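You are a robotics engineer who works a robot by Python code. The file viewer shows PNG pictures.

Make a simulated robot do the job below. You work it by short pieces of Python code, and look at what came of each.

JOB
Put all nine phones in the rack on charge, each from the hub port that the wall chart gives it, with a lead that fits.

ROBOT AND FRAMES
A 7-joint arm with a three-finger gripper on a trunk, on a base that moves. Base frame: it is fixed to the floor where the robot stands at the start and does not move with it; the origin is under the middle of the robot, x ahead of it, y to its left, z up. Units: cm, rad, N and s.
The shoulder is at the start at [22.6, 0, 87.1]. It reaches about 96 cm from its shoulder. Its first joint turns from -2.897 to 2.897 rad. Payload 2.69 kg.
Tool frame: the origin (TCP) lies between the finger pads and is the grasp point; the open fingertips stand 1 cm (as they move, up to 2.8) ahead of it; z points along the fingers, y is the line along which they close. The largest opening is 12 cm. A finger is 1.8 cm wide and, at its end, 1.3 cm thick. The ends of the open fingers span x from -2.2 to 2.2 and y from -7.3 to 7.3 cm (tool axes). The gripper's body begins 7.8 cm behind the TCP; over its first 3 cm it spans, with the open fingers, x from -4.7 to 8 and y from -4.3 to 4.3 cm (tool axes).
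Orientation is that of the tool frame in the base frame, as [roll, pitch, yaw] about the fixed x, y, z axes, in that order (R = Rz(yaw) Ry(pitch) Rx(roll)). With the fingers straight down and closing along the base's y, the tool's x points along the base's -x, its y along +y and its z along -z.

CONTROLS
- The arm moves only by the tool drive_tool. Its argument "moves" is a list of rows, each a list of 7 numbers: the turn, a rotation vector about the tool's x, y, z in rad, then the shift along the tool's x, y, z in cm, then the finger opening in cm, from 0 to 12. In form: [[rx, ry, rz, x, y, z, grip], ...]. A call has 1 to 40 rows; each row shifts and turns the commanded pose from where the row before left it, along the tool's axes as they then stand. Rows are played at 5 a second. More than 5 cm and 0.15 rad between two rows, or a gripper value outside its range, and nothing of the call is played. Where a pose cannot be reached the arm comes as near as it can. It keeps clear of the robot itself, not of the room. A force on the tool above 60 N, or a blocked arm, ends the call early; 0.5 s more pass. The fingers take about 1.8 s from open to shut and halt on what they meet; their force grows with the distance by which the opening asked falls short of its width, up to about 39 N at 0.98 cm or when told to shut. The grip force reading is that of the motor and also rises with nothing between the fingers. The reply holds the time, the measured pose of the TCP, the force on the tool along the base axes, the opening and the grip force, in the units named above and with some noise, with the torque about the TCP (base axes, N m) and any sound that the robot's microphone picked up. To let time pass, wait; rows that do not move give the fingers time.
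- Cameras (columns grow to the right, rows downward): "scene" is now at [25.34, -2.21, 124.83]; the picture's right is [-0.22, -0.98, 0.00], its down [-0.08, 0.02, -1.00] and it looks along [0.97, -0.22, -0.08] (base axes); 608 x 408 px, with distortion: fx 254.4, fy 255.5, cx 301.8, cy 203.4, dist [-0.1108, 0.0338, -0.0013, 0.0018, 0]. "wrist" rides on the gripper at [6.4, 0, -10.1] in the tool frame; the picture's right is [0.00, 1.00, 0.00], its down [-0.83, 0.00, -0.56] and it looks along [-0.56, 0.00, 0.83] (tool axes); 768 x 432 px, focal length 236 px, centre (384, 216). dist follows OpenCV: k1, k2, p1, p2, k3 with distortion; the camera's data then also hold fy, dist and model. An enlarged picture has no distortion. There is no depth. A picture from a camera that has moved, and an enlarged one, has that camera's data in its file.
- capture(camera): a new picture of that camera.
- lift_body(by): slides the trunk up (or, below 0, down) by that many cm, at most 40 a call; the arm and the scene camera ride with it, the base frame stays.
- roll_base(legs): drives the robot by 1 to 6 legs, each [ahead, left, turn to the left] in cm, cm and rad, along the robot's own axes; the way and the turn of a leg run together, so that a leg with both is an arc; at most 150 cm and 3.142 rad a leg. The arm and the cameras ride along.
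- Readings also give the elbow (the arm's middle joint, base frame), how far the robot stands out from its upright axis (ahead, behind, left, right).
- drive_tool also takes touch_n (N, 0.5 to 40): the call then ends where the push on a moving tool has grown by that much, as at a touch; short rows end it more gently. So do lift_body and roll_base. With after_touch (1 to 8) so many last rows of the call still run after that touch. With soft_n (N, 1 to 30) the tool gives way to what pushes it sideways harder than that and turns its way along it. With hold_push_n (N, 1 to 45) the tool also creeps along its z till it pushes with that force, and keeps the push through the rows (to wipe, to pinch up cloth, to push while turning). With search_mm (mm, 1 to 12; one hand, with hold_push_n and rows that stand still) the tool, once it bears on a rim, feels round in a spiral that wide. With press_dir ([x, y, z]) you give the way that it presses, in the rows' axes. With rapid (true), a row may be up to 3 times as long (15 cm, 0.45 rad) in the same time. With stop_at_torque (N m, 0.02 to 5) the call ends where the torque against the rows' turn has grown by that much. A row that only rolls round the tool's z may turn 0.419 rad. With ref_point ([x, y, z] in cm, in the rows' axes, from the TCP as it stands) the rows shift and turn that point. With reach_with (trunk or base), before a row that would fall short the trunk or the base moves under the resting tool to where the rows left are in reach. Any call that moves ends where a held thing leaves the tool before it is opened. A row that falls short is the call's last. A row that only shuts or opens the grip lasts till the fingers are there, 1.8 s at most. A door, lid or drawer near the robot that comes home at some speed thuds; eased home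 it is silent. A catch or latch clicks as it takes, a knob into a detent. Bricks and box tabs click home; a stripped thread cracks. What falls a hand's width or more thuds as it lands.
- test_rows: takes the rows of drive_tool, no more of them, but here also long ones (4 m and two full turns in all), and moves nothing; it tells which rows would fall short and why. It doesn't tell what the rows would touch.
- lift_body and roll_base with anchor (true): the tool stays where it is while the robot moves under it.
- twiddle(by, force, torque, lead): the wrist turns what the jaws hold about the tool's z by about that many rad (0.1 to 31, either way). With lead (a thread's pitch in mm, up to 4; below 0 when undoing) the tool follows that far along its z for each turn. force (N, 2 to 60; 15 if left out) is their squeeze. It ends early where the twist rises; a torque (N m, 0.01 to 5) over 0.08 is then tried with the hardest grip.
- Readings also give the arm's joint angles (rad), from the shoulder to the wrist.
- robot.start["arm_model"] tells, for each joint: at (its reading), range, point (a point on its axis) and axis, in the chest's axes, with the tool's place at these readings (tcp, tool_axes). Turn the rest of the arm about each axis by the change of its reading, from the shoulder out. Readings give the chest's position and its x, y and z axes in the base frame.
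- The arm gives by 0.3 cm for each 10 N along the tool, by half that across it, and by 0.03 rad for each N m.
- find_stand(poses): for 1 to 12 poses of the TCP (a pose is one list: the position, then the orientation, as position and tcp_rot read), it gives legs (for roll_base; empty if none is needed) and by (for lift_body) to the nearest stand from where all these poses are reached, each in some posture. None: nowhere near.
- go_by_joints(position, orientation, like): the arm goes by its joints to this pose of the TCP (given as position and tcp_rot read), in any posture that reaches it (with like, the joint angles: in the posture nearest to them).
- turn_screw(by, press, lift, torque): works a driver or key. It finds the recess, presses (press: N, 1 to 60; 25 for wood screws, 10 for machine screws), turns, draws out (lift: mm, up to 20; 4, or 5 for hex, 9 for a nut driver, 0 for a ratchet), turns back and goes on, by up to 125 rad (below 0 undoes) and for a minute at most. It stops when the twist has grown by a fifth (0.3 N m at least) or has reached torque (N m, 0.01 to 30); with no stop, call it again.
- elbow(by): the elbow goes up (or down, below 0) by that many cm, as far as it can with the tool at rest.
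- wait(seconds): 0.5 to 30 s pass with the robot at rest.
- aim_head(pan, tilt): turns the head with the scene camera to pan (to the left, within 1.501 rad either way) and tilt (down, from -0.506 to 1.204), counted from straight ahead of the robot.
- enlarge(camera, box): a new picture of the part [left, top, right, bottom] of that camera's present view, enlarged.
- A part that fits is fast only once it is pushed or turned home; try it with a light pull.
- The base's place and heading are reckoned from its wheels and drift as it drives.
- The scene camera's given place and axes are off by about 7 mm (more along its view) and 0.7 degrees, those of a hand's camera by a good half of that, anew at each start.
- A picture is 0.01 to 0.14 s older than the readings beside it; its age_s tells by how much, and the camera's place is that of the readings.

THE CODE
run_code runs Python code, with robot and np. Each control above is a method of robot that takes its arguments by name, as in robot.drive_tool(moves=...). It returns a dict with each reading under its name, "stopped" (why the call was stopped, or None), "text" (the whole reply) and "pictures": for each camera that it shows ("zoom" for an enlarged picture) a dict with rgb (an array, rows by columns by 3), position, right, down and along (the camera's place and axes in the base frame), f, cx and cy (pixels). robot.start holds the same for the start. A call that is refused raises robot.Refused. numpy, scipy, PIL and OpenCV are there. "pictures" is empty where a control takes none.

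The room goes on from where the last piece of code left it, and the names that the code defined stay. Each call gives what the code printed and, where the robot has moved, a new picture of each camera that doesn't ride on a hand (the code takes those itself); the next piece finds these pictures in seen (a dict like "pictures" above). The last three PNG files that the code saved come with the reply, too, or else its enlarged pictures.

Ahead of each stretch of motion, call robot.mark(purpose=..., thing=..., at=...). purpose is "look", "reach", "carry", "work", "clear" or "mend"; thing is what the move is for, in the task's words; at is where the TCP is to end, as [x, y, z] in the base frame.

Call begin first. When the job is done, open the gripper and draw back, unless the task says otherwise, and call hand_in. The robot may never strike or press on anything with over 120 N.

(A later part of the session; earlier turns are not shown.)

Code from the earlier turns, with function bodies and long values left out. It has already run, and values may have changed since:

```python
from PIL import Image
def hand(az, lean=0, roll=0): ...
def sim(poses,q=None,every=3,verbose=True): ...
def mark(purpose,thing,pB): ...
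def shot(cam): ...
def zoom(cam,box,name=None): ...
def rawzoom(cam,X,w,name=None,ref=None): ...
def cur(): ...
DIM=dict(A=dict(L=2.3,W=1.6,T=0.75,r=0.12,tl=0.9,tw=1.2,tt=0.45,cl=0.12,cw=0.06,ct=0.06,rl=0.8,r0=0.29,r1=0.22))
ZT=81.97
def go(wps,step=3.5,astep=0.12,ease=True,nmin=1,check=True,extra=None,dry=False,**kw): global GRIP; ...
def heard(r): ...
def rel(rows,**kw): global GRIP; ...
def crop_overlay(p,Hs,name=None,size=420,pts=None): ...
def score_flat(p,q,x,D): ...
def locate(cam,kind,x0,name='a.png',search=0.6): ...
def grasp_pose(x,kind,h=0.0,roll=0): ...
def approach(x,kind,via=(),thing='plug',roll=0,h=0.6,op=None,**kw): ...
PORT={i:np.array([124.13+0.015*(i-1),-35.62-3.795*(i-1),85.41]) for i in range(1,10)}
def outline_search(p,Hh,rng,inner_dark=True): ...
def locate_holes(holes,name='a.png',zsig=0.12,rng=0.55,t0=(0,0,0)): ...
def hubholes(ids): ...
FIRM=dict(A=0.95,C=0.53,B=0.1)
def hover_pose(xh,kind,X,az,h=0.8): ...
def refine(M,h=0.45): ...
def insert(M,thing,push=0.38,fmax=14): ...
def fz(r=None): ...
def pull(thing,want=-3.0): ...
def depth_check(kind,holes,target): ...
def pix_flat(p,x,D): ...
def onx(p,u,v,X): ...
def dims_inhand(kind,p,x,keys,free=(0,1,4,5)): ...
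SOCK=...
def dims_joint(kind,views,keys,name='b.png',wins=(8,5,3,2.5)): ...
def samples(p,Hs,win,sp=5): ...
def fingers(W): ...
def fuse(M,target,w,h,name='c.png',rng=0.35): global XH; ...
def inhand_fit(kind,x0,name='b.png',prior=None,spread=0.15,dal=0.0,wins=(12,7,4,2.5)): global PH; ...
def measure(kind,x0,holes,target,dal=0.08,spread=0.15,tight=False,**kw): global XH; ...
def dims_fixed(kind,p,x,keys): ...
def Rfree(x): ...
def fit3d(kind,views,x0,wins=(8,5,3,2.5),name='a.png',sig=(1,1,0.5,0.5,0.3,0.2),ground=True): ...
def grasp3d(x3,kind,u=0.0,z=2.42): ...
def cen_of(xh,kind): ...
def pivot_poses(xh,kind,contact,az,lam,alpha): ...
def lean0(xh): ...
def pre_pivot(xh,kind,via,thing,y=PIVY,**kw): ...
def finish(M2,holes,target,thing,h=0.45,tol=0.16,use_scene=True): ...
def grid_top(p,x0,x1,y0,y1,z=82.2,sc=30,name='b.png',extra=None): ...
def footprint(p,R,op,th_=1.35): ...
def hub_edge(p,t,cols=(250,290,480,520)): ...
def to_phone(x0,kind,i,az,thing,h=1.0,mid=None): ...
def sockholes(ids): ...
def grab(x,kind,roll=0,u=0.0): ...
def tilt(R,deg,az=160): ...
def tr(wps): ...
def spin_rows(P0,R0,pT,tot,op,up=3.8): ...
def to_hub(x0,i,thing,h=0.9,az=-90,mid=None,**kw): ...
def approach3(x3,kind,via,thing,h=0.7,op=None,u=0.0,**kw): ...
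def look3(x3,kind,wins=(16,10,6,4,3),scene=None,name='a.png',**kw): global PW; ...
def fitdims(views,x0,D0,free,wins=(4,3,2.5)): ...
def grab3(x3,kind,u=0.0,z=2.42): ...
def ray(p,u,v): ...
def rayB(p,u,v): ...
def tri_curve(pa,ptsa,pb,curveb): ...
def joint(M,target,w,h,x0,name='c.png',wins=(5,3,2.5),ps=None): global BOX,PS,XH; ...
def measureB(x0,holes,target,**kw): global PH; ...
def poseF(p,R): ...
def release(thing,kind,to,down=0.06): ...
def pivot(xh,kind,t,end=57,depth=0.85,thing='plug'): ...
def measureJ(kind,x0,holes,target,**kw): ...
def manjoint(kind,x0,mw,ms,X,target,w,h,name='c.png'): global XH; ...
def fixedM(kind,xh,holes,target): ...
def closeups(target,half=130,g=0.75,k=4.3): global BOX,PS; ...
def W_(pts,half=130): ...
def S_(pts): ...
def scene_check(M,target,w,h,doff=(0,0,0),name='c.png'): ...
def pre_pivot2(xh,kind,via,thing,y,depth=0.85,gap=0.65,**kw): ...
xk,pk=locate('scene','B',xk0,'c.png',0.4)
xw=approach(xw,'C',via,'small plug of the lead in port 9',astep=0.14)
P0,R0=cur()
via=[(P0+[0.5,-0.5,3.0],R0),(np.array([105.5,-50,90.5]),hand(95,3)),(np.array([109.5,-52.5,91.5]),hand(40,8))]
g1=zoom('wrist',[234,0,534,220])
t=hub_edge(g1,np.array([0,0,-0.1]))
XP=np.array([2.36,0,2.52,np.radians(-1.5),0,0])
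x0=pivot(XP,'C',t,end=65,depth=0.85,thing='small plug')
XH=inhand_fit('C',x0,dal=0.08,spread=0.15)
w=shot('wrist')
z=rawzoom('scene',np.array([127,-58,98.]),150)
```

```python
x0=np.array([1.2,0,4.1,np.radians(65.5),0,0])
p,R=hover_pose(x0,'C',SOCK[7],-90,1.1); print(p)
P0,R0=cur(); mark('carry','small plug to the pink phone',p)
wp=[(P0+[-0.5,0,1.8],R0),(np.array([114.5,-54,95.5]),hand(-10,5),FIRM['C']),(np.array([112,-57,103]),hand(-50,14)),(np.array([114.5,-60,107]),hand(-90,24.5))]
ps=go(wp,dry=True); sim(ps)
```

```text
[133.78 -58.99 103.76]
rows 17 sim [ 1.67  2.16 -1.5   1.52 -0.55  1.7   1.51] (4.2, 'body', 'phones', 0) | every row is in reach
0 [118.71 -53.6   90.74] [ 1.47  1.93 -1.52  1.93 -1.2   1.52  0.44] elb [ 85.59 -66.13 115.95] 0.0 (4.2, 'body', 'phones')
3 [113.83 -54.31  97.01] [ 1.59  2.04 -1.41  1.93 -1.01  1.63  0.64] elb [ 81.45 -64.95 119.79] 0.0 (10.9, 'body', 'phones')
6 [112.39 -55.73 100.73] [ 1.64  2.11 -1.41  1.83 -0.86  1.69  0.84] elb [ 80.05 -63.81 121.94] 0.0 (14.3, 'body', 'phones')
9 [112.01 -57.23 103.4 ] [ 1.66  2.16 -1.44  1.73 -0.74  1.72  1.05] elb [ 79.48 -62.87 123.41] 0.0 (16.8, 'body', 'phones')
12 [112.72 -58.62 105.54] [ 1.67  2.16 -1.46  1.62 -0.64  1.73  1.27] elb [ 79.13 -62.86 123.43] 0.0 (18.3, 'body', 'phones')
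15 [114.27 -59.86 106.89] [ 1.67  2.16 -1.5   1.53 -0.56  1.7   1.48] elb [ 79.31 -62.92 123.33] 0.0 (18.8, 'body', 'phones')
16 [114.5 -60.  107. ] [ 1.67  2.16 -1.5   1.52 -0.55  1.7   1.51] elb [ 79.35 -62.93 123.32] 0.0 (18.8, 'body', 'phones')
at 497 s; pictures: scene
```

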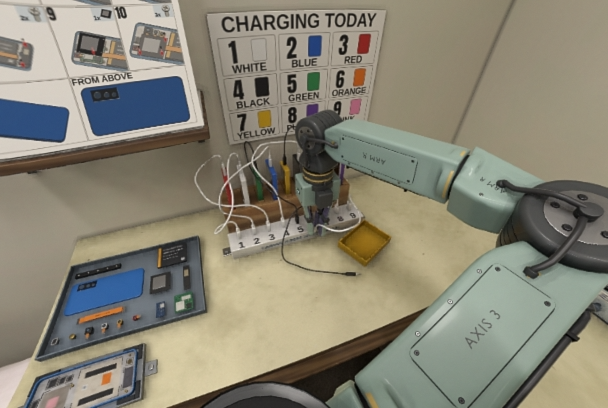

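```python
r=go(wp,touch_n=None) if False else go(wp)
w=shot('wrist'); Image.fromarray(w['rgb']).save('c.png'); W_A=w
z=rawzoom('scene',np.array([125,-59,100.]),150); Image.fromarray(z['rgb']).save('a.png'); Z_A=z
```

```text
rows 17 sim [ 1.67  2.16 -1.5   1.52 -0.55  1.7   1.51] (4.2, 'body', 'phones', 0) | every row is in reach
t 501.0 pB [114.45 -60.09 107.04] x [ 0.   -0.91 -0.41] z [ 0.01  0.41 -0.91] F [-0.34 -0.38 -0.3 ] T [0.02 0.06 0.  ] open 1.21 gf 22.8 stop None
   q [ 1.63  1.96 -1.3   1.52 -0.74  1.81  1.68] elbow [ 79.8  -66.03 117.5 ] chestz 103.1
at 501 s; pictures: scene, c.png, a.png
```

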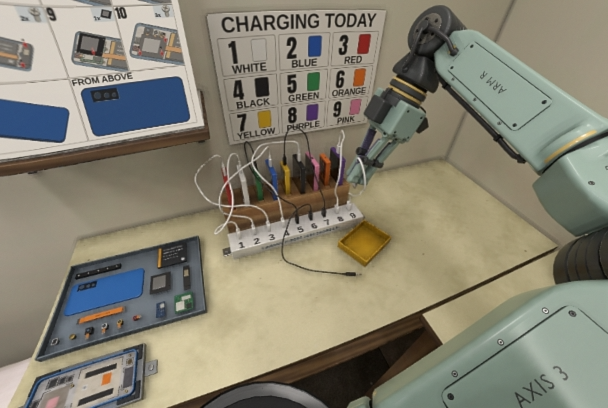

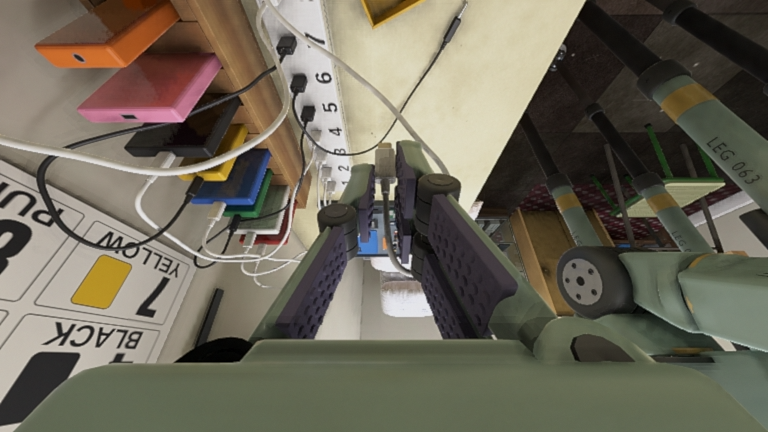

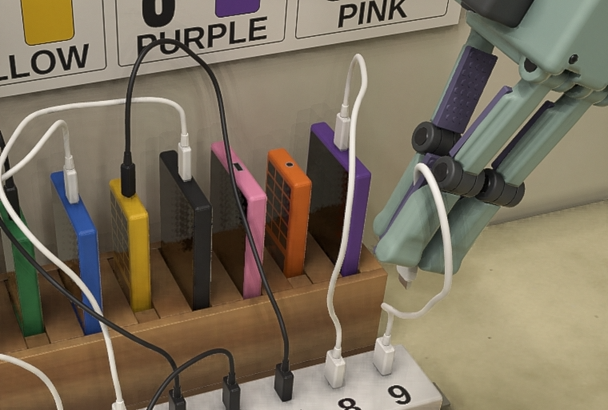

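```python
K1z=[(284,360),(280,325),(262,270),(243,215),(230,165),(220,110),(208,72),(190,50),(168,41),(145,50),(131,80),(128,130),(128,165)]
K1w=[(270,70),(240,92),(200,110),(150,125),(100,136),(60,152),(42,175),(55,215),(85,242),(120,248),(160,232),(185,200)]
tri_curve(W_A,K1w,Z_A,K1z)
W1z=[(336,350),(333,320),(331,290),(340,255),(349,210),(353,160),(357,110),(363,80),(361,58),(353,58),(347,85),(343,115)]
W1w=[(262,15),(275,55),(287,90),(278,122),(250,145),(200,166),(150,171),(100,162),(50,150),(3,140)]
print(); tri_curve(W_A,W1w,Z_A,W1z)
W2z=[(386,335),(386,310),(400,315),(425,310),(447,285),(448,240),(438,190),(420,165),(415,185)]
W2w=[(270,8),(300,35),(335,60),(370,88),(400,115),(425,148),(443,170)]
print(); tri_curve(W_A,W2w,Z_A,W2z)
```

```text
(270, 70) [([124.9, -58.1, 91.1], 0.3)]
(240, 92) [([127.0, -57.7, 93.8], 0.2)]
(200, 110) [([129.7, -57.5, 96.0], 0.2)]
(150, 125) [([132.6, -57.6, 98.1], 0.4)]
(100, 136) [([135.1, -57.9, 99.7], 0.3), ([143.1, -53.5, 94.4], 0.3)]
(60, 152) [([136.8, -57.9, 101.4], 0.2), ([144.3, -54.1, 97.3], 0.5)]
(42, 175) [([137.3, -57.5, 103.1], 0.1), ([143.6, -54.2, 100.2], 0.1)]
(55, 215) [([136.8, -55.8, 105.2], 0.5), ([136.9, -55.8, 105.1], 0.2), ([139.3, -54.3, 104.2], 0.6), ([139.4, -54.2, 104.2], 0.3), ([139.5, -54.2, 104.2], 0.3), ([139.6, -54.1, 104.1], 0.7)]
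(85, 242) [([135.7, -54.2, 106.4], 0.8)]
(120, 248) [([132.4, -54.7, 107.1], 0.2), ([135.1, -52.5, 106.1], 0.2)]
(160, 232) [([129.9, -55.1, 106.0], 0.1), ([134.0, -51.2, 104.0], 0.6)]
(185, 200) [([128.9, -55.5, 103.6], 0.6), ([133.7, -50.9, 100.4], 0.5)]

(262, 15) [([124.3, -61.8, 90.1], 0.3)]
(275, 55) [([122.8, -60.6, 93.8], 0.2)]
(287, 90) [([121.5, -59.7, 96.9], 0.0)]
(278, 122) [([121.2, -59.8, 100.7], 0.3)]
(250, 145) [([122.0, -60.3, 103.3], 0.5)]
(200, 166) [([123.4, -61.0, 105.5], 0.3)]
(150, 171) [([124.7, -61.7, 106.5], 0.4), ([125.4, -61.2, 106.0], 0.5)]
(100, 162) [([125.9, -62.5, 106.7], 0.1), ([126.7, -62.0, 106.3], 0.4)]
(50, 150) [([127.1, -63.1, 106.8], 0.4), ([127.9, -62.7, 106.3], 0.3)]
(3, 140) [([128.2, -63.6, 106.8], 0.4), ([128.9, -63.3, 106.4], 0.3)]

(270, 8) [([119.5, -65.4, 100.5], 0.3)]
(300, 35) [([118.3, -64.7, 101.1], 0.3), ([120.1, -62.4, 95.3], 4.6)]
(335, 60) [([116.8, -63.8, 101.4], 0.1), ([117.7, -61.7, 96.9], 0.3), ([117.9, -61.4, 96.2], 0.2)]
(370, 88) [([115.2, -62.7, 101.9], 0.2), ([115.4, -61.0, 99.0], 0.3), ([115.5, -60.1, 97.4], 3.6)]
(400, 115) [([113.7, -61.7, 102.6], 0.1), ([113.6, -60.4, 100.8], 0.3)]
(425, 148) [([112.3, -60.7, 103.9], 0.4), ([112.0, -59.3, 102.4], 0.3)]
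(443, 170) [([111.3, -59.9, 104.7], 0.2), ([110.9, -58.5, 103.5], 0.2)]
at 501 s; pictures: none, as the robot has not moved
```

```python
wp=[(np.array([121,-57.6,108.5]),R),(np.array([128,-58.4,108]),R),(np.array([132.6,-59.9,106]),R),(np.array([133.6,-59.8,104.4]),R),(p,R)]
r=go(wp,step=2.8)
w=shot('wrist'); Image.fromarray(w['rgb']).save('c.png')
z=rawzoom('scene',np.array([131,-59,100.]),110); Image.fromarray(z['rgb']).save('a.png')
```

```text
rows 11 sim [ 0.99  1.91 -1.54  0.8  -0.9   1.87  1.53] (2.1, 'body', 'wall', 10) | every row is in reach
t 503.6 pB [133.6  -59.01 103.48] x [ 0.   -0.91 -0.41] z [ 0.    0.41 -0.91] F [-0.43 -0.33  0.3 ] T [0.01 0.01 0.01] open 1.21 gf 22.8 stop None
   q [ 1.    1.9  -1.51  0.81 -0.93  1.88  1.55] elbow [100.07 -59.87 114.89] chestz 102.9
at 504 s; pictures: scene, c.png, a.png
```

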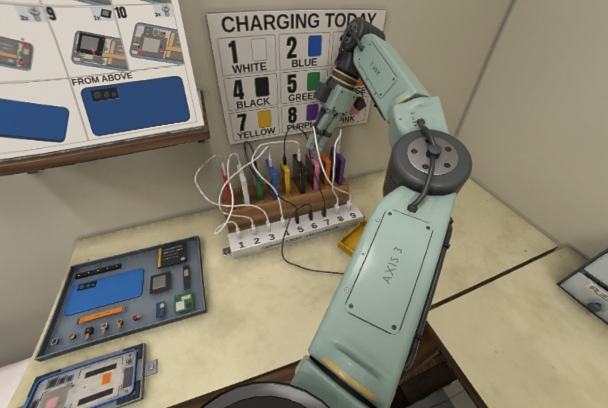

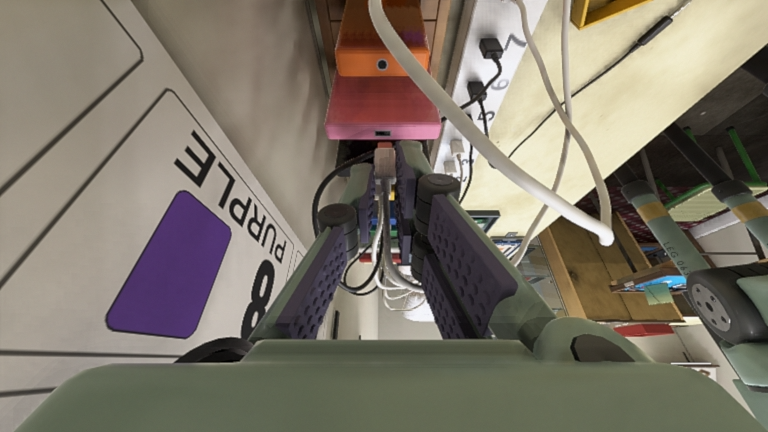

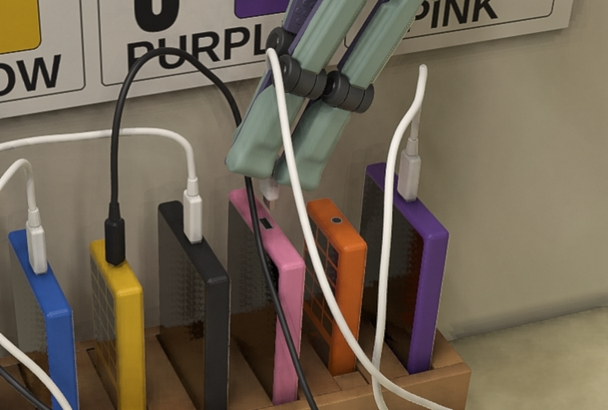

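```python
M=measure('C',x0,sockholes([7,8]),SOCK[7])
M2=fuse(M,SOCK[7],0.953,0.355)
```

```text
in hand C [1.17 0.01 4.1 ] [65.11 -0.37 -1.14] res 0.53 [(114, 65.1), (114, 65.1), (114, 65.1), (113, 65.1), (113, 65.1), (113, 65.1)]
holes offset [-0.04  0.11 -0.19] yaw 0.1 size 0.003 res 0.23 each [array([-0.03, -0.07]), array([-0.02,  0.01])]
tip->hole [ 0.12  0.11 -1.02] turn [ 0.47  0.59 -0.89]
depth shift 0.07 [(0.08, 0.126), (0.21, 0.072)] scene hole-map [-0.03 -0.02  0.  ] tip->hole [ 0.12  0.07 -0.97]
at 504 s; pictures: b.png, a.png, c.png
```

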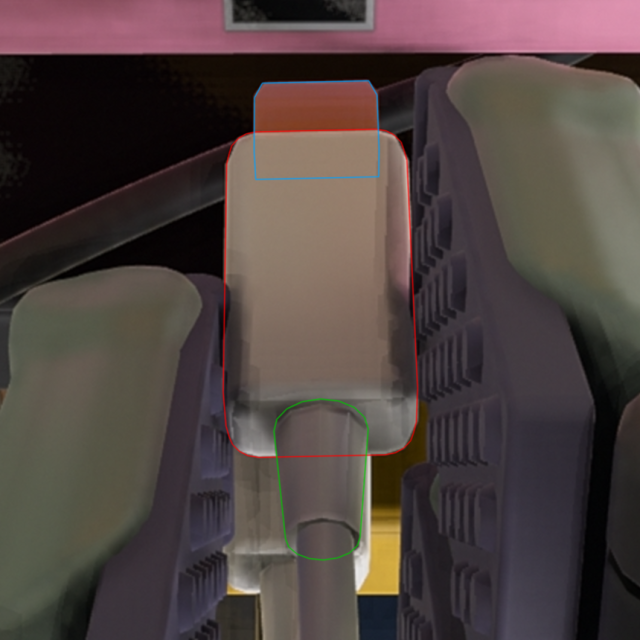

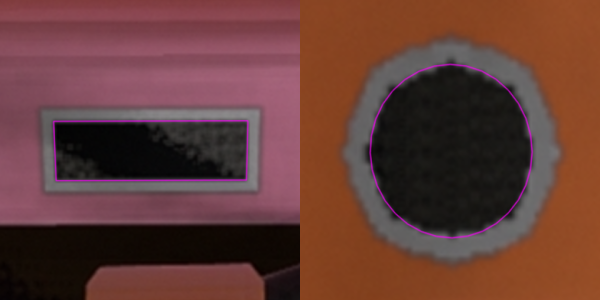

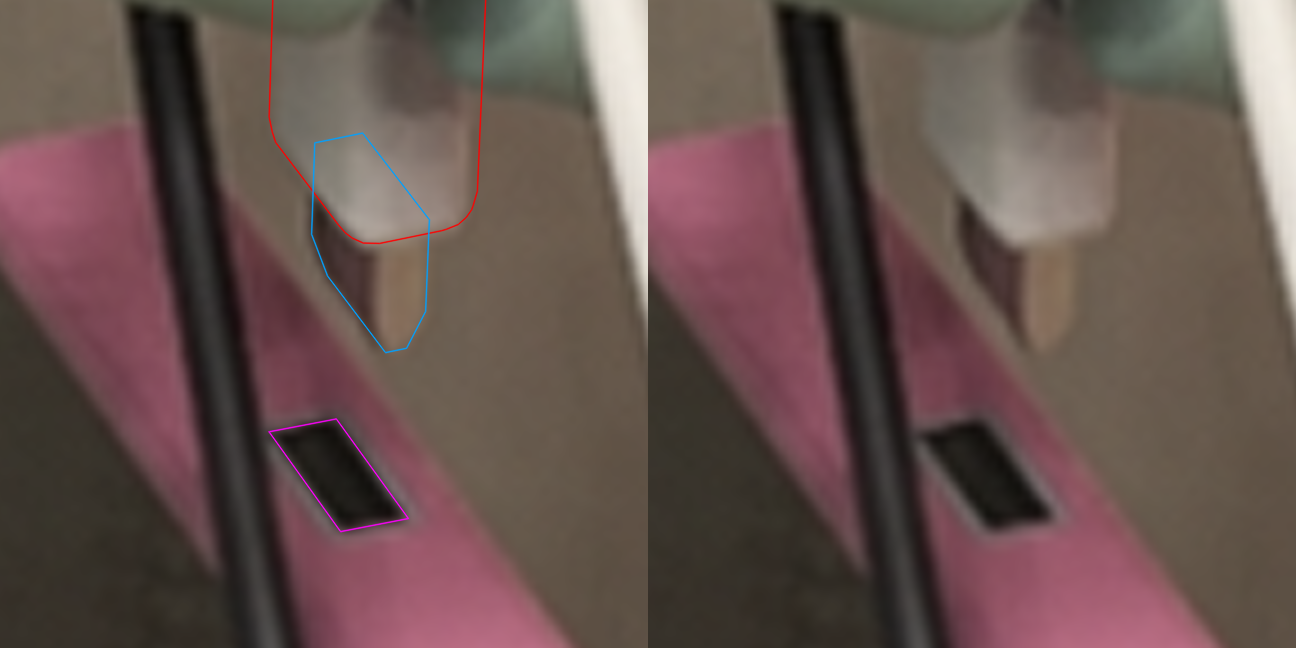

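```python
P0,R0=cur(); mark('work','line up the small plug over the pink phone',P0+M2['X']-M2['tip']+[0,0,0.42])
refine(M2,0.42)
XF=XH.copy()
M=fixedM('C',XF,sockholes([7,8]),SOCK[7])
M3=fuse(M,SOCK[7],0.953,0.355)
inhand_fit('C',XF,spread=0,wins=(4,3,2.5),prior=[0.04,0.03,0.04,0.01,0.01,0.01])
```

```text
t 504.4 pB [133.9  -58.98 102.9 ] x [-0.02 -0.91 -0.42] z [-0.01  0.42 -0.91] F [ 0.63  0.09 -0.1 ] T [ 0.04 -0.03  0.02] open 1.21 gf 22.9 stop None
   q [ 0.98  1.89 -1.51  0.79 -0.93  1.88  1.55] elbow [100.32 -59.77 114.34] chestz 102.9
holes offset [ 0.05  0.22 -0.21] yaw 0.14 size 0.004 res 0.22 each [array([0.06, 0.02]), array([0.07, 0.11])]
tip->hole [-0.03  0.15 -0.47] turn [ 0.04 -0.3  -0.2 ]
depth shift 0.13 [(0.14, 0.121), (0.3, 0.092)] scene hole-map [-0.04 -0.01 -0.  ] tip->hole [-0.03  0.06 -0.38]
in hand C [1.18 0.01 4.1 ] [64.52 -0.43 -1.26] res 0.68 [(97, 64.5)]
at 504 s; pictures: scene, a.png, c.png, b.png
```

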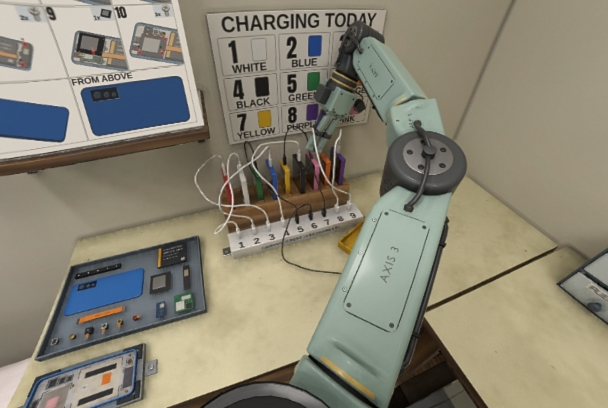

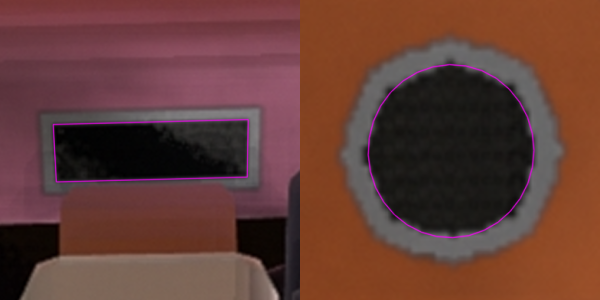

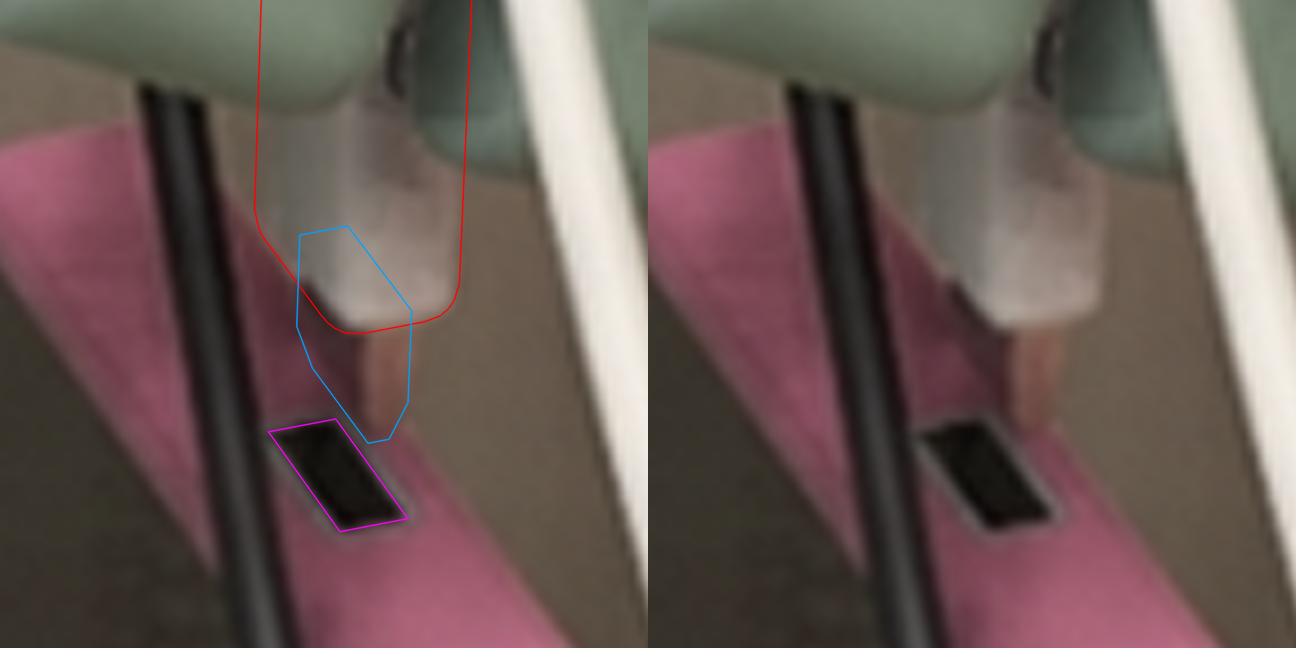

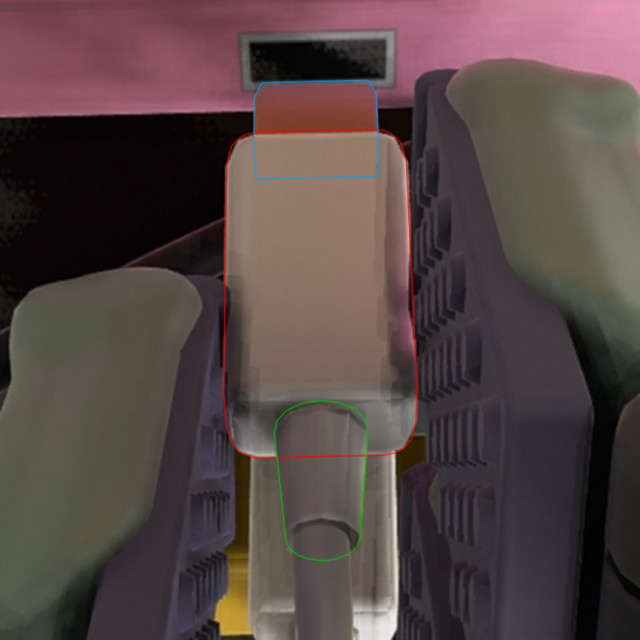

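```python
r=insert(M3,'small plug into the pink phone',push=0.42,fmax=12)
if heard(r): print(pull('small plug',-6))
w=shot('wrist'); Image.fromarray(w['rgb']).save('c.png')
z=rawzoom('scene',np.array([133,-59,99.]),100); Image.fromarray(z['rgb']).save('a.png')
```

```text
t 506.5 pB [133.72 -58.97 101.98] x [-0.01 -0.91 -0.42] z [-0.    0.42 -0.91] F [ 0.81 -0.01  7.9 ] T [ 0.09 -0.08 -0.02] open 1.21 gf 22.6 stop None
   q [ 1.    1.87 -1.51  0.83 -0.93  1.85  1.56] elbow [ 99.98 -60.09 114.11] chestz 102.91
   ['heard: snap']
   ['heard: snap']
t 507.4 pB [133.85 -58.85 101.96] x [-0.01 -0.91 -0.42] z [-0.01  0.42 -0.91] F [-0.52  0.31 -2.3 ] T [-0.03 -0.03  0.01] open 1.21 gf 23.5 stop None
   q [ 1.    1.88 -1.52  0.83 -0.93  1.86  1.56] elbow [100.37 -60.4  113.94] chestz 102.89
-2.3
at 507 s; pictures: scene, c.png, a.png
```

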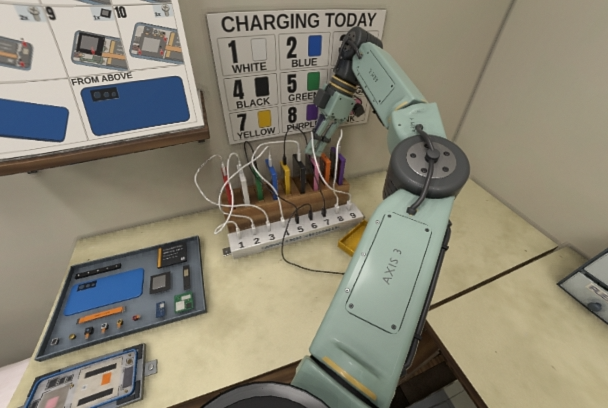

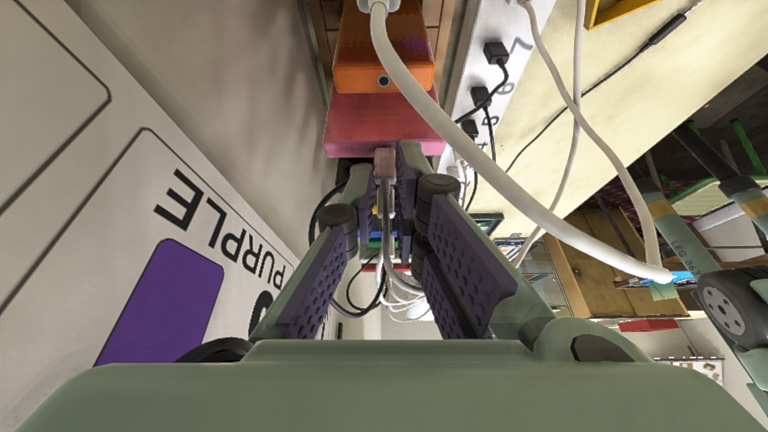

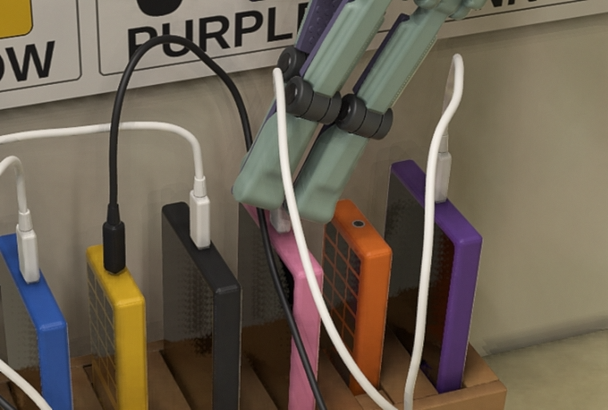

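```python
P0,R0=cur()
via=[(P0-R0[:,2]*3.5+[0,0,0.5],R0),(np.array([133.6,-62,110.5]),R0),(np.array([129,-62.5,114]),hand(-95,20)),(np.array([119,-62,113]),hand(-102,12)),(np.array([109.5,-59,101]),hand(-110,2))]
pp,RR=grasp_pose(xk,'B',0.6); print(pp)
op=DIM['B']['W']+1.4
ps=go(via+[(pp+[0,0,4.5],RR,op),(pp,RR,op)],dry=True); sim(ps)
```

```text
[107.44 -57.09  85.42]
rows 19 sim [ 0.27  2.16  2.57  2.16  2.86 -1.03 -2.25] (-1.4, 'flange', 'bench', 18) | would fall short: row 3, 6 (row 3: joint 6 at its end (1 is at the shoulder); short by 1.6 cm and 0.0 rad; another posture of the arm reaches the last pose; with reach_with the robot looks for a place from which the rows are in reach)
0 [133.87 -59.48 103.48] [ 0.97  1.9  -1.52  0.76 -0.93  1.9   1.53] elb [100.77 -59.42 114.56] 0.0 (1.9, 'wrist', 'wall')
2 [133.7  -61.78 109.62] [ 0.68  1.99 -1.84  0.14 -0.79  2.01  1.25] elb [106.8  -51.56 116.66] 2.41 (0.5, 'body', 'wall')
3 [132.32 -62.3  112.41] [ 0.7   2.06 -2.06  0.16 -0.6   2.01  1.26] elb [105.79 -51.82 118.24] 3.18 (1.8, 'body', 'wall')
4 [129.47 -62.49 113.95] [-2.33  2.16  0.57  0.03  2.07  1.79  3.  ] elb [ 61.19 -11.08 125.49] 125.26 (20.1, 'upper', 'bench')
5 [126.19 -62.45 113.9 ] [ 0.5   2.16  2.57  0.46  2.86 -1.97  3.  ] elb [105.56 -50.02 120.56] 41.69 (3.2, 'wrist', 'wall')
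6 [122.93 -62.29 113.61] [ 0.53  2.16  2.57  0.33  2.86 -2.01  3.  ] elb [105.07 -50.77 120.56] 42.44 (3.9, 'wrist', 'wall')
7 [119.69 -62.06 113.14] [ 0.61  2.16  2.57  0.17  2.86 -2.01  3.  ] elb [103.5  -53.02 120.4 ] 40.59 (6.9, 'wrist', 'wall')
8 [116.71 -61.65 111.92] [ 1.91  2.16  1.97  1.57  2.09  0.28 -2.72] elb [ 65.54 -60.75 121.87] 122.6 (19.8, 'body', 'tbl2')
9 [114.36 -61.05 109.72] [ 0.08  2.16  2.33  1.46  2.86 -1.65 -2.33] elb [109.82 -38.36 120.99] 41.18 (2.2, 'wrist', 'phones')
10 [112.45 -60.4  107.14] [-0.08  2.16  2.17  1.5   2.86 -1.59 -2.29] elb [110.05 -33.67 121.36] 39.59 (3.9, 'fore', 'shelf')
11 [110.87 -59.73 104.34] [-0.23  2.16  2.04  1.58  2.86 -1.52 -2.24] elb [109.65 -29.38 121.68] 38.92 (1.9, 'fore', 'shelf')
12 [109.62 -59.08 101.38] [-0.35  2.16  1.95  1.67  2.86 -1.43 -2.19] elb [108.87 -25.86 121.92] 38.61 (0.7, 'fore', 'shelf')
13 [108.71 -58.39  98.31] [-0.38  2.16  1.95  1.75  2.86 -1.36 -2.17] elb [108.68 -25.11 121.93] 38.72 (0.9, 'fore', 'shelf')
14 [107.99 -57.7   95.18] [-0.34  2.16  2.    1.83  2.86 -1.29 -2.17] elb [108.98 -25.99 121.79] 38.9 (1.9, 'fore', 'shelf')
15 [107.53 -57.2   91.98] [-0.24  2.16  2.11  1.91  2.86 -1.2  -2.18] elb [109.7  -29.01 121.51] 39.24 (3.6, 'fore', 'shelf')
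16 [107.44 -57.09  88.7 ] [-0.04  2.16  2.29  2.    2.86 -1.11 -2.22] elb [110.16 -34.89 121.08] 40.49 (2.9, 'body', 'bench')
17 [107.44 -57.09  86.4 ] [ 0.16  2.16  2.46  2.1   2.86 -1.05 -2.25] elb [109.54 -40.44 120.74] 42.66 (0.0, 'body', 'bench')
18 [107.44 -57.09  85.42] [ 0.27  2.16  2.57  2.16  2.86 -1.03 -2.25] elb [108.71 -43.56 120.56] 44.37 (-1.4, 'flange', 'bench')
at 507 s; pictures: scene
```

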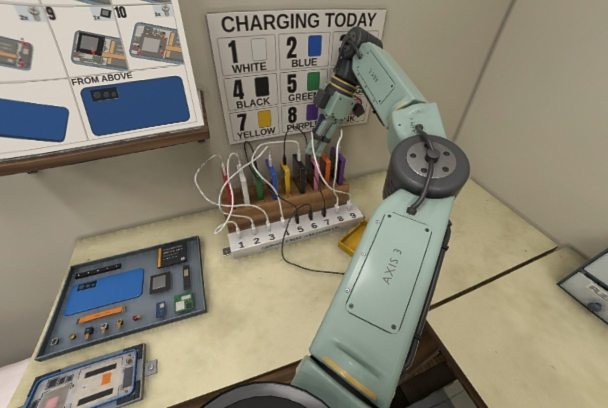

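```python
via=[(P0-R0[:,2]*3.5+[0,0,0.5],tilt(R0,3,150)),(np.array([133.3,-61.3,109.5]),tilt(R0,14,150)),(np.array([129,-62,113]),tilt(hand(-95,20),22,150)),(np.array([119,-61.5,112]),tilt(hand(-102,12),16,150)),(np.array([109.5,-59,101]),tilt(hand(-110,2),3,150))]
ps=go(via+[(pp+[0,0,4.5],RR,op),(pp,RR,op)],dry=True); sim(ps,every=1)
```

```text
rows 19 sim [ 1.84  2.05 -1.62  2.24 -1.21  1.25  2.28] (2.1, 'body', 'wall', 0) | every row is in reach
0 [133.87 -59.51 103.46] [ 0.99  1.9  -1.51  0.79 -0.93  1.88  1.54] elb [100.23 -59.82 114.65] 0.0 (2.1, 'body', 'wall')
1 [133.85 -60.54 106.37] [ 1.    1.94 -1.49  0.76 -0.94  1.88  1.5 ] elb [ 99.78 -59.46 116.17] 0.0 (2.5, 'body', 'wall')
2 [133.53 -61.11 108.63] [ 1.08  1.98 -1.45  0.87 -0.95  1.79  1.5 ] elb [ 97.25 -60.56 117.59] 0.0 (3.5, 'body', 'wall')
3 [132.53 -61.58 110.83] [ 1.18  2.02 -1.41  1.01 -0.96  1.7   1.54] elb [ 94.05 -61.63 119.11] 0.0 (5.2, 'body', 'wall')
4 [130.   -61.96 112.78] [ 1.33  2.07 -1.35  1.2  -0.97  1.6   1.61] elb [ 89.4  -62.72 120.72] 0.0 (8.5, 'body', 'wall')
5 [126.92 -61.96 112.94] [ 1.46  2.09 -1.31  1.35 -0.96  1.56  1.69] elb [ 85.54 -63.25 121.64] 0.0 (11.7, 'body', 'wall')
6 [123.66 -61.83 112.68] [ 1.56  2.11 -1.28  1.46 -0.95  1.55  1.75] elb [ 82.43 -63.35 122.32] 0.0 (14.7, 'body', 'wall')
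7 [120.43 -61.62 112.26] [ 1.66  2.13 -1.24  1.56 -0.93  1.55  1.81] elb [ 79.4  -63.17 122.9 ] 0.0 (17.6, 'body', 'wall')
8 [117.33 -61.29 111.35] [ 1.74  2.14 -1.22  1.65 -0.92  1.56  1.87] elb [ 76.93 -62.76 123.4 ] 0.0 (20.1, 'upper', 'bench')
9 [114.77 -60.8  109.39] [ 1.81  2.14 -1.22  1.75 -0.91  1.56  1.92] elb [ 75.02 -62.53 123.46] 0.0 (20.1, 'upper', 'bench')
10 [112.68 -60.24 106.95] [ 1.86  2.14 -1.22  1.84 -0.92  1.54  1.97] elb [ 73.5  -62.38 123.32] 0.0 (20.1, 'upper', 'bench')
11 [110.94 -59.66 104.24] [ 1.89  2.14 -1.25  1.92 -0.93  1.52  2.02] elb [ 72.47 -62.28 123.17] 0.0 (20.1, 'upper', 'bench')
12 [109.61 -59.06 101.32] [ 1.9   2.14 -1.29  2.   -0.95  1.5   2.08] elb [ 72.12 -62.24 123.1 ] 0.0 (19.7, 'body', 'phones')
13 [108.69 -58.39  98.26] [ 1.91  2.13 -1.33  2.07 -0.98  1.45  2.12] elb [ 71.76 -62.5  122.6 ] 0.0 (18.6, 'body', 'phones')
14 [107.97 -57.7   95.15] [ 1.91  2.11 -1.39  2.14 -1.02  1.4   2.17] elb [ 71.71 -62.86 122.03] 0.0 (18.0, 'body', 'phones')
15 [107.53 -57.2   91.95] [ 1.9   2.1  -1.45  2.19 -1.07  1.35  2.21] elb [ 72.13 -63.35 121.39] 0.0 (16.4, 'body', 'hub')
16 [107.44 -57.09  88.69] [ 1.87  2.08 -1.54  2.22 -1.14  1.3   2.25] elb [ 72.92 -64.05 120.5 ] 0.0 (13.6, 'body', 'hub')
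17 [107.44 -57.09  86.4 ] [ 1.84  2.06 -1.6   2.23 -1.19  1.26  2.27] elb [ 73.42 -64.59 119.68] 0.0 (11.8, 'body', 'hub')
18 [107.44 -57.09  85.42] [ 1.84  2.05 -1.62  2.24 -1.21  1.25  2.28] elb [ 73.65 -64.83 119.3 ] 0.0 (11.1, 'body', 'hub')
at 507 s; pictures: scene
```

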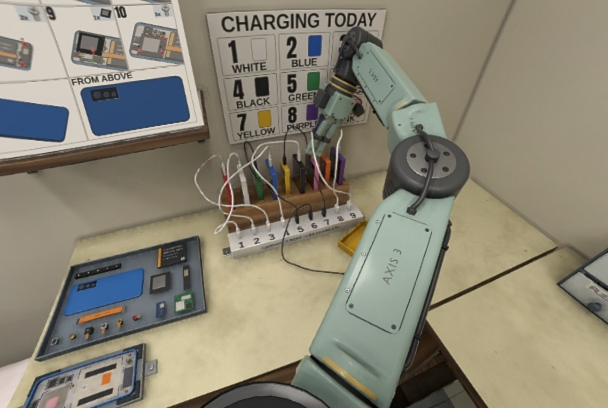

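```python
v0=release('small plug in the pink phone','C',via[2][0],down=0.08)
r=go(via[:3],step=3.0)
w=shot('wrist'); Image.fromarray(w['rgb']).save('c.png'); W_A=w
z=rawzoom('scene',np.array([127,-59,99.]),140); Image.fromarray(z['rgb']).save('a.png'); Z_A=z
```

```text
t 508.4 pB [133.74 -58.89 102.03] x [-0.02 -0.91 -0.42] z [-0.    0.42 -0.91] F [-0.12 -0.4  -0.3 ] T [-0.01 -0.01 -0.03] open 2.51 gf 0.0 stop None
   q [ 1.    1.88 -1.52  0.83 -0.93  1.86  1.56] elbow [100.06 -60.24 114.08] chestz 102.9
rows 7 sim [ 1.39  2.08 -1.33  1.28 -0.97  1.56  1.64] (2.1, 'body', 'wall', 0) | every row is in reach
t 510.2 pB [129.04 -62.   113.06] x [ 0.   -0.99 -0.17] z [ 0.35  0.16 -0.93] F [-0.38 -0.24 -0.4 ] T [0.   0.02 0.01] open 2.51 gf 0.0 stop None
   q [ 1.36  1.98 -1.21  1.27 -1.1   1.64  1.69] elbow [ 88.75 -64.15 118.15] chestz 102.74
at 510 s; pictures: scene, c.png, a.png
```

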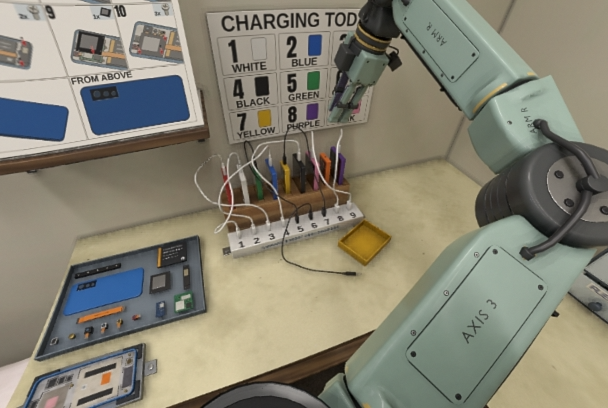

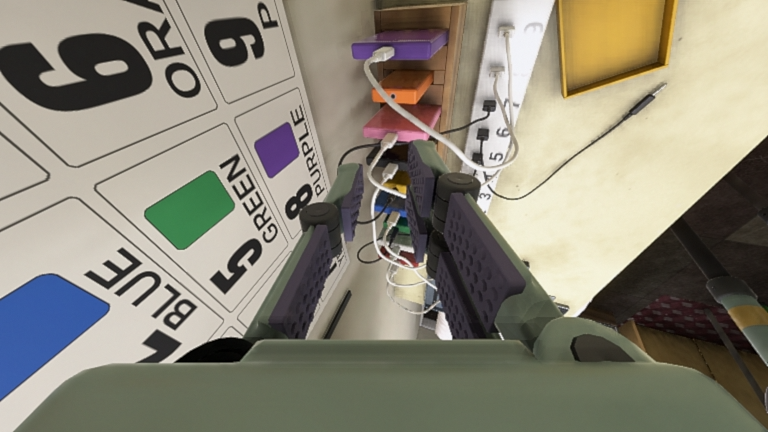

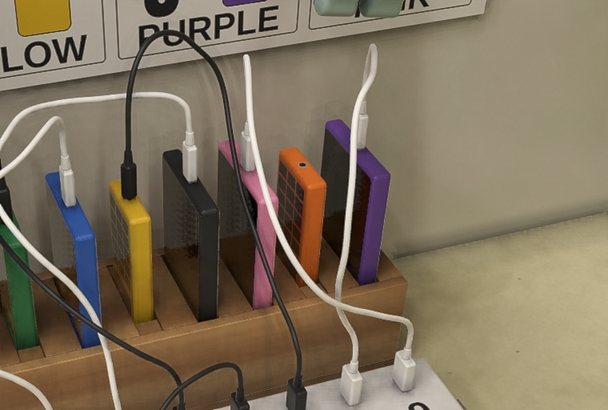

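```python
W1z=[(352,362),(353,340),(340,315),(340,280),(349,230),(353,170),(355,110),(362,80),(372,55),(374,46),(368,75),(364,110)]
W1w=[(499,90),(506,120),(515,150),(505,165),(485,169),(465,160),(440,138),(410,117),(385,98),(370,78),(367,64)]
tri_curve(W_A,W1w,Z_A,W1z)
W2z=[(408,345),(408,322),(385,316),(350,308),(320,293),(295,265),(275,220),(260,165),(250,100),(247,56),(246,90),(247,128)]
W2w=[(508,50),(510,90),(510,125),(503,165),(485,183),(403,196),(385,189),(371,177),(378,160)]
print(); tri_curve(W_A,W2w,Z_A,W2z)
g=zoom('wrist',[330,0,560,260]); Image.fromarray(g['rgb']).save('b.png')
xk,pk=locate('scene','B',xk,'c.png',0.4)
```

```text
(499, 90) [([124.0, -61.4, 91.4], 0.4)]
(506, 120) [([122.9, -59.9, 95.7], 0.3)]
(515, 150) [([122.2, -59.6, 101.1], 0.2)]
(505, 165) [([123.1, -59.9, 104.2], 0.5)]
(485, 169) [([124.6, -61.0, 107.0], 0.2), ([124.5, -60.4, 106.1], 0.4)]
(465, 160) [([125.8, -61.7, 107.5], 0.4), ([125.9, -61.4, 106.9], 0.3)]
(440, 138) [([127.6, -62.7, 107.0], 0.4), ([127.6, -62.5, 106.7], 0.2)]
(410, 117) [([129.5, -63.8, 106.9], 2.1)]
(385, 98) []
(370, 78) [([132.7, -65.4, 105.2], 4.1)]
(367, 64) [([133.3, -66.0, 104.1], 0.3), ([133.4, -66.0, 104.0], 0.3), ([133.4, -66.0, 103.9], 0.1), ([133.5, -65.9, 103.8], 0.3)]

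(508, 50) [([124.1, -64.8, 91.3], 0.3)]
(510, 90) [([123.1, -61.9, 93.5], 0.1)]
(510, 125) [([122.4, -59.4, 95.5], 0.3)]
(503, 165) [([122.4, -56.7, 98.7], 0.4)]
(485, 183) [([123.7, -56.0, 101.0], 0.1)]
(403, 196) [([130.2, -56.8, 106.0], 0.3), ([130.3, -56.7, 105.9], 0.4)]
(385, 189) [([131.8, -57.3, 106.1], 0.4)]
(371, 177) [([133.3, -57.9, 105.5], 1.6)]
(378, 160) [([133.5, -58.3, 103.2], 0.3), ([133.6, -58.1, 102.9], 0.4)]
scene B [106.54 -59.28] -112.3 res 0.11 scores [69, 69, 69, 69, 69, 69, 68]
at 510 s; pictures: b.png, c.png
```

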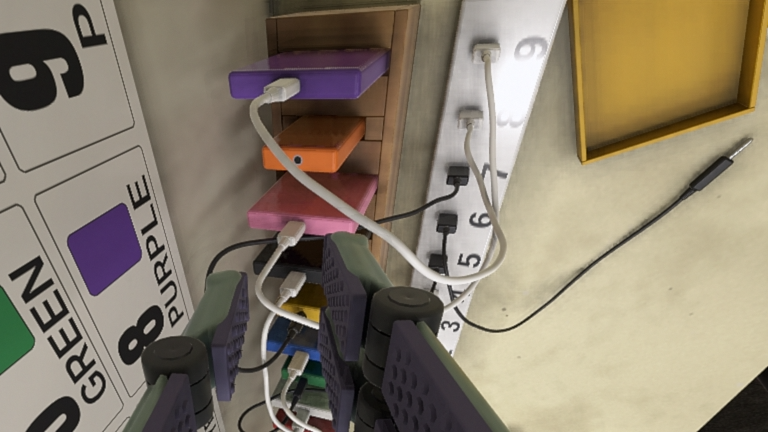

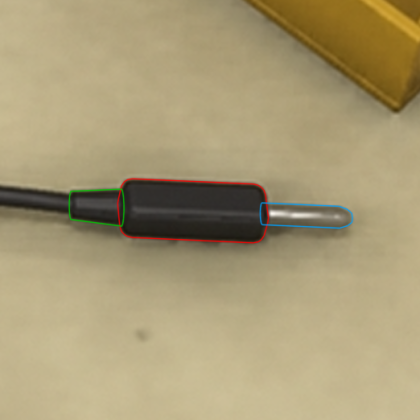

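```python
xk=approach(xk,'B',via[3:],'round plug of the lead in port 6')
w=shot('wrist'); Image.fromarray(w['rgb']).save('b.png')
```

```text
rows 14 sim [ 1.84  1.86 -1.52  2.24 -1.32  1.43  2.34] (11.1, 'body', 'hub', 13) | every row is in reach
t 513.7 pB [107.6  -56.86  85.47] x [-0.38 -0.93 -0.  ] z [-0.  0. -1.] F [-0.79 -0.35  0.5 ] T [0.03 0.02 0.04] open 2.2 gf 0.0 stop None
   q [ 1.82  1.78 -1.5   2.24 -1.36  1.5   2.37] elbow [ 73.2  -67.96 110.82] chestz 103.05
wrist B [106.63 -59.18] -112.6 res 0.72 scores [152, 152, 137, 112, 98, 94, 69]
at 514 s; pictures: scene, a.png, b.png
```

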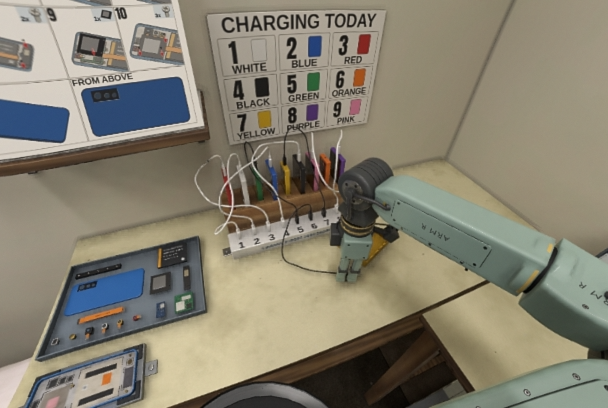

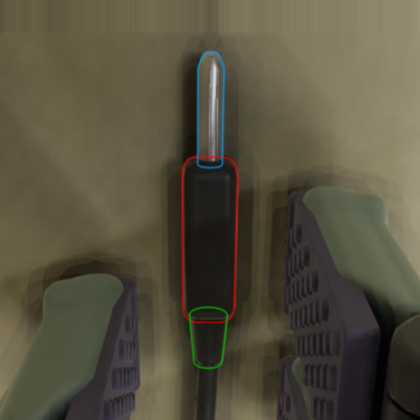

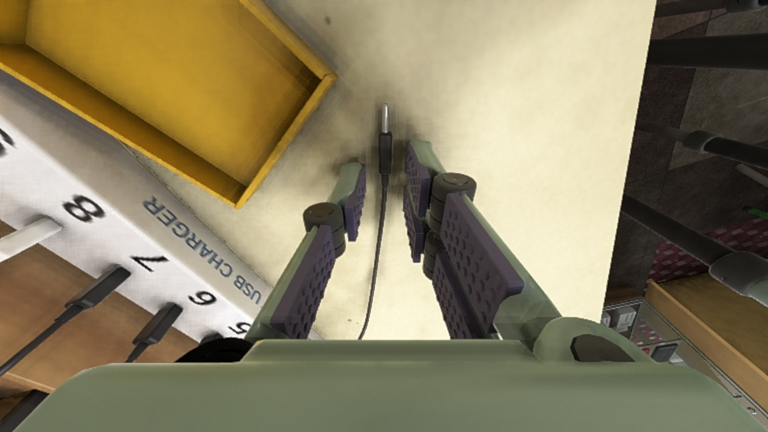

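```python
XH=grab(xk,'B'); print(XH[:3],np.degrees(XH[3:]))
P0,R0=cur()
XP=np.array([2.37,0,2.52,0,0,0])
for y in (-50.0,-53.5):
    via=[(P0+[0.2,0.4,3.2],R0),(np.array([109.5,(-56+y)/2,90.5]),hand(-65,5)),(np.array([112.5,y-0.5,91]),hand(-20,11))]
    pre_pivot(XP,'B',via,'round plug',y=y,dry=True,astep=0.14)
```

```text
grab corr [ 0.14  0.   -0.  ] 0.65 [0. 0. 0.]
t 516.7 pB [107.33 -57.12  84.97] x [-0.37 -0.93 -0.  ] z [-0.  0. -1.] F [-0.17 -0.48  0.3 ] T [-0.05 -0.01  0.02] open 0.8 gf 11.5 stop None
   q [ 1.83  1.77 -1.51  2.24 -1.37  1.49  2.36] elbow [ 73.16 -67.87 110.78] chestz 103.05
in hand B [2.   0.01 3.19] [-0.03 -0.31  0.21] res 0.41 [(105, -0.0), (87, -1.3), (86, -0.1)]
[2.   0.01 3.19] [-0.03 -0.31  0.21]
rows 18 sim [ 1.32  1.65 -1.43  1.91 -1.31  1.88  0.62] (2.0, 'body', 'phones', 17) | every row is in reach
rows 18 sim [ 1.36  1.65 -1.44  1.86 -1.33  1.89  0.52] (2.0, 'body', 'phones', 17) | every row is in reach
at 517 s; pictures: scene, b.png
```

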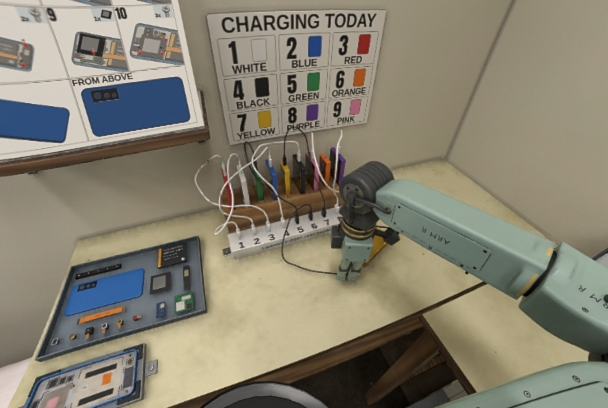

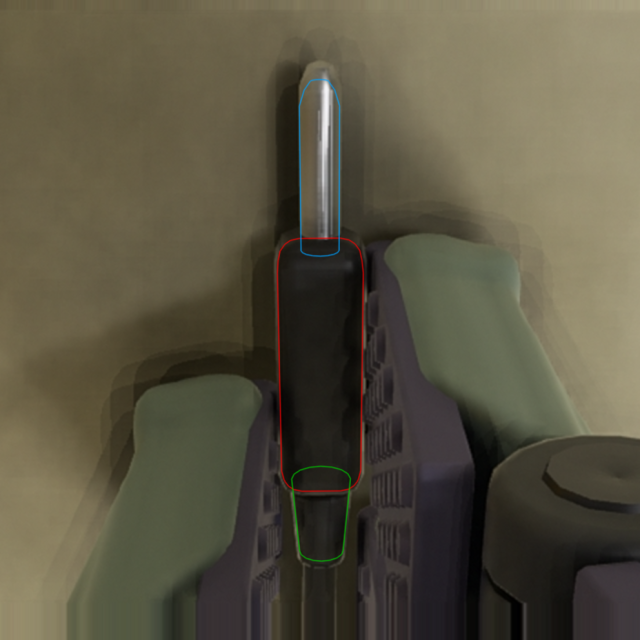

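```python
P0,R0=cur(); print(P0[2]-(ZT+0.39))
XP=inhand_fit('B',np.array([2.25,0,2.55,0,0,0]),spread=0,wins=(8,5,3),prior=[0.1,0.03,0.003,0.003,0.01,0.01])
```

```text
2.6084202371535525
in hand B [2.26 0.01 2.55] [-1.09  0.06 -2.23] res 0.29 [(122, -1.1)]
at 517 s; pictures: b.png
```

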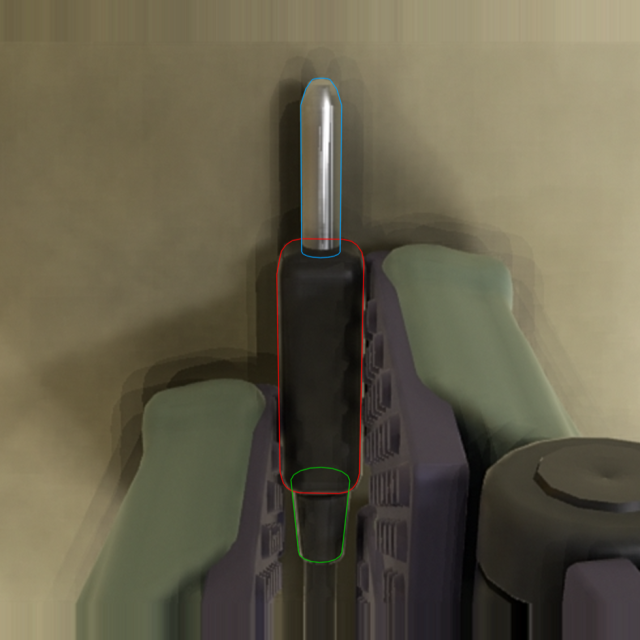

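```python
XP=np.array([2.26,0,2.55,0,0,0])
via=[(P0+[0.1,0.4,3.2],R0),(np.array([108.6,-54.3,90.3]),hand(-62,5)),(np.array([111.3,-52,90.8]),hand(-14,11))]
pre_pivot(XP,'B',via,'round plug',y=-51.5,astep=0.14)
g1=zoom('wrist',[234,0,534,220]); Image.fromarray(g1['rgb']).save('a.png')
t=hub_edge(g1,np.array([0,0,-0.1]))
xx=inhand_fit('B',XP,spread=0,wins=(8,5,3),prior=[0.03,0.03,0.02,0.05,0.02,0.01])
w=shot('wrist'); Image.fromarray(w['rgb']).save('c.png')
```

```text
rows 18 sim [ 1.33  1.65 -1.44  1.88 -1.32  1.88  0.58] (1.9, 'body', 'phones', 17) | every row is in reach
t 520.7 pB [117.18 -51.63  87.62] x [ 0.97  0.   -0.24] z [-0.24  0.   -0.97] F [-0.19  1.05 -0.5 ] T [ 0.    0.02 -0.03] open 0.8 gf 11.3 stop None
   q [ 1.34  1.8  -1.55  1.87 -1.22  1.74  0.53] elbow [ 89.77 -66.51 111.42] chestz 103.02
edge X [120.41 120.43 120.43 120.46] expected 120.47
in hand B [2.16 0.01 3.02] [ 3.65  0.46 -0.34] res 0.45 [(79, 3.7)]
at 521 s; pictures: scene, a.png, b.png, c.png
```

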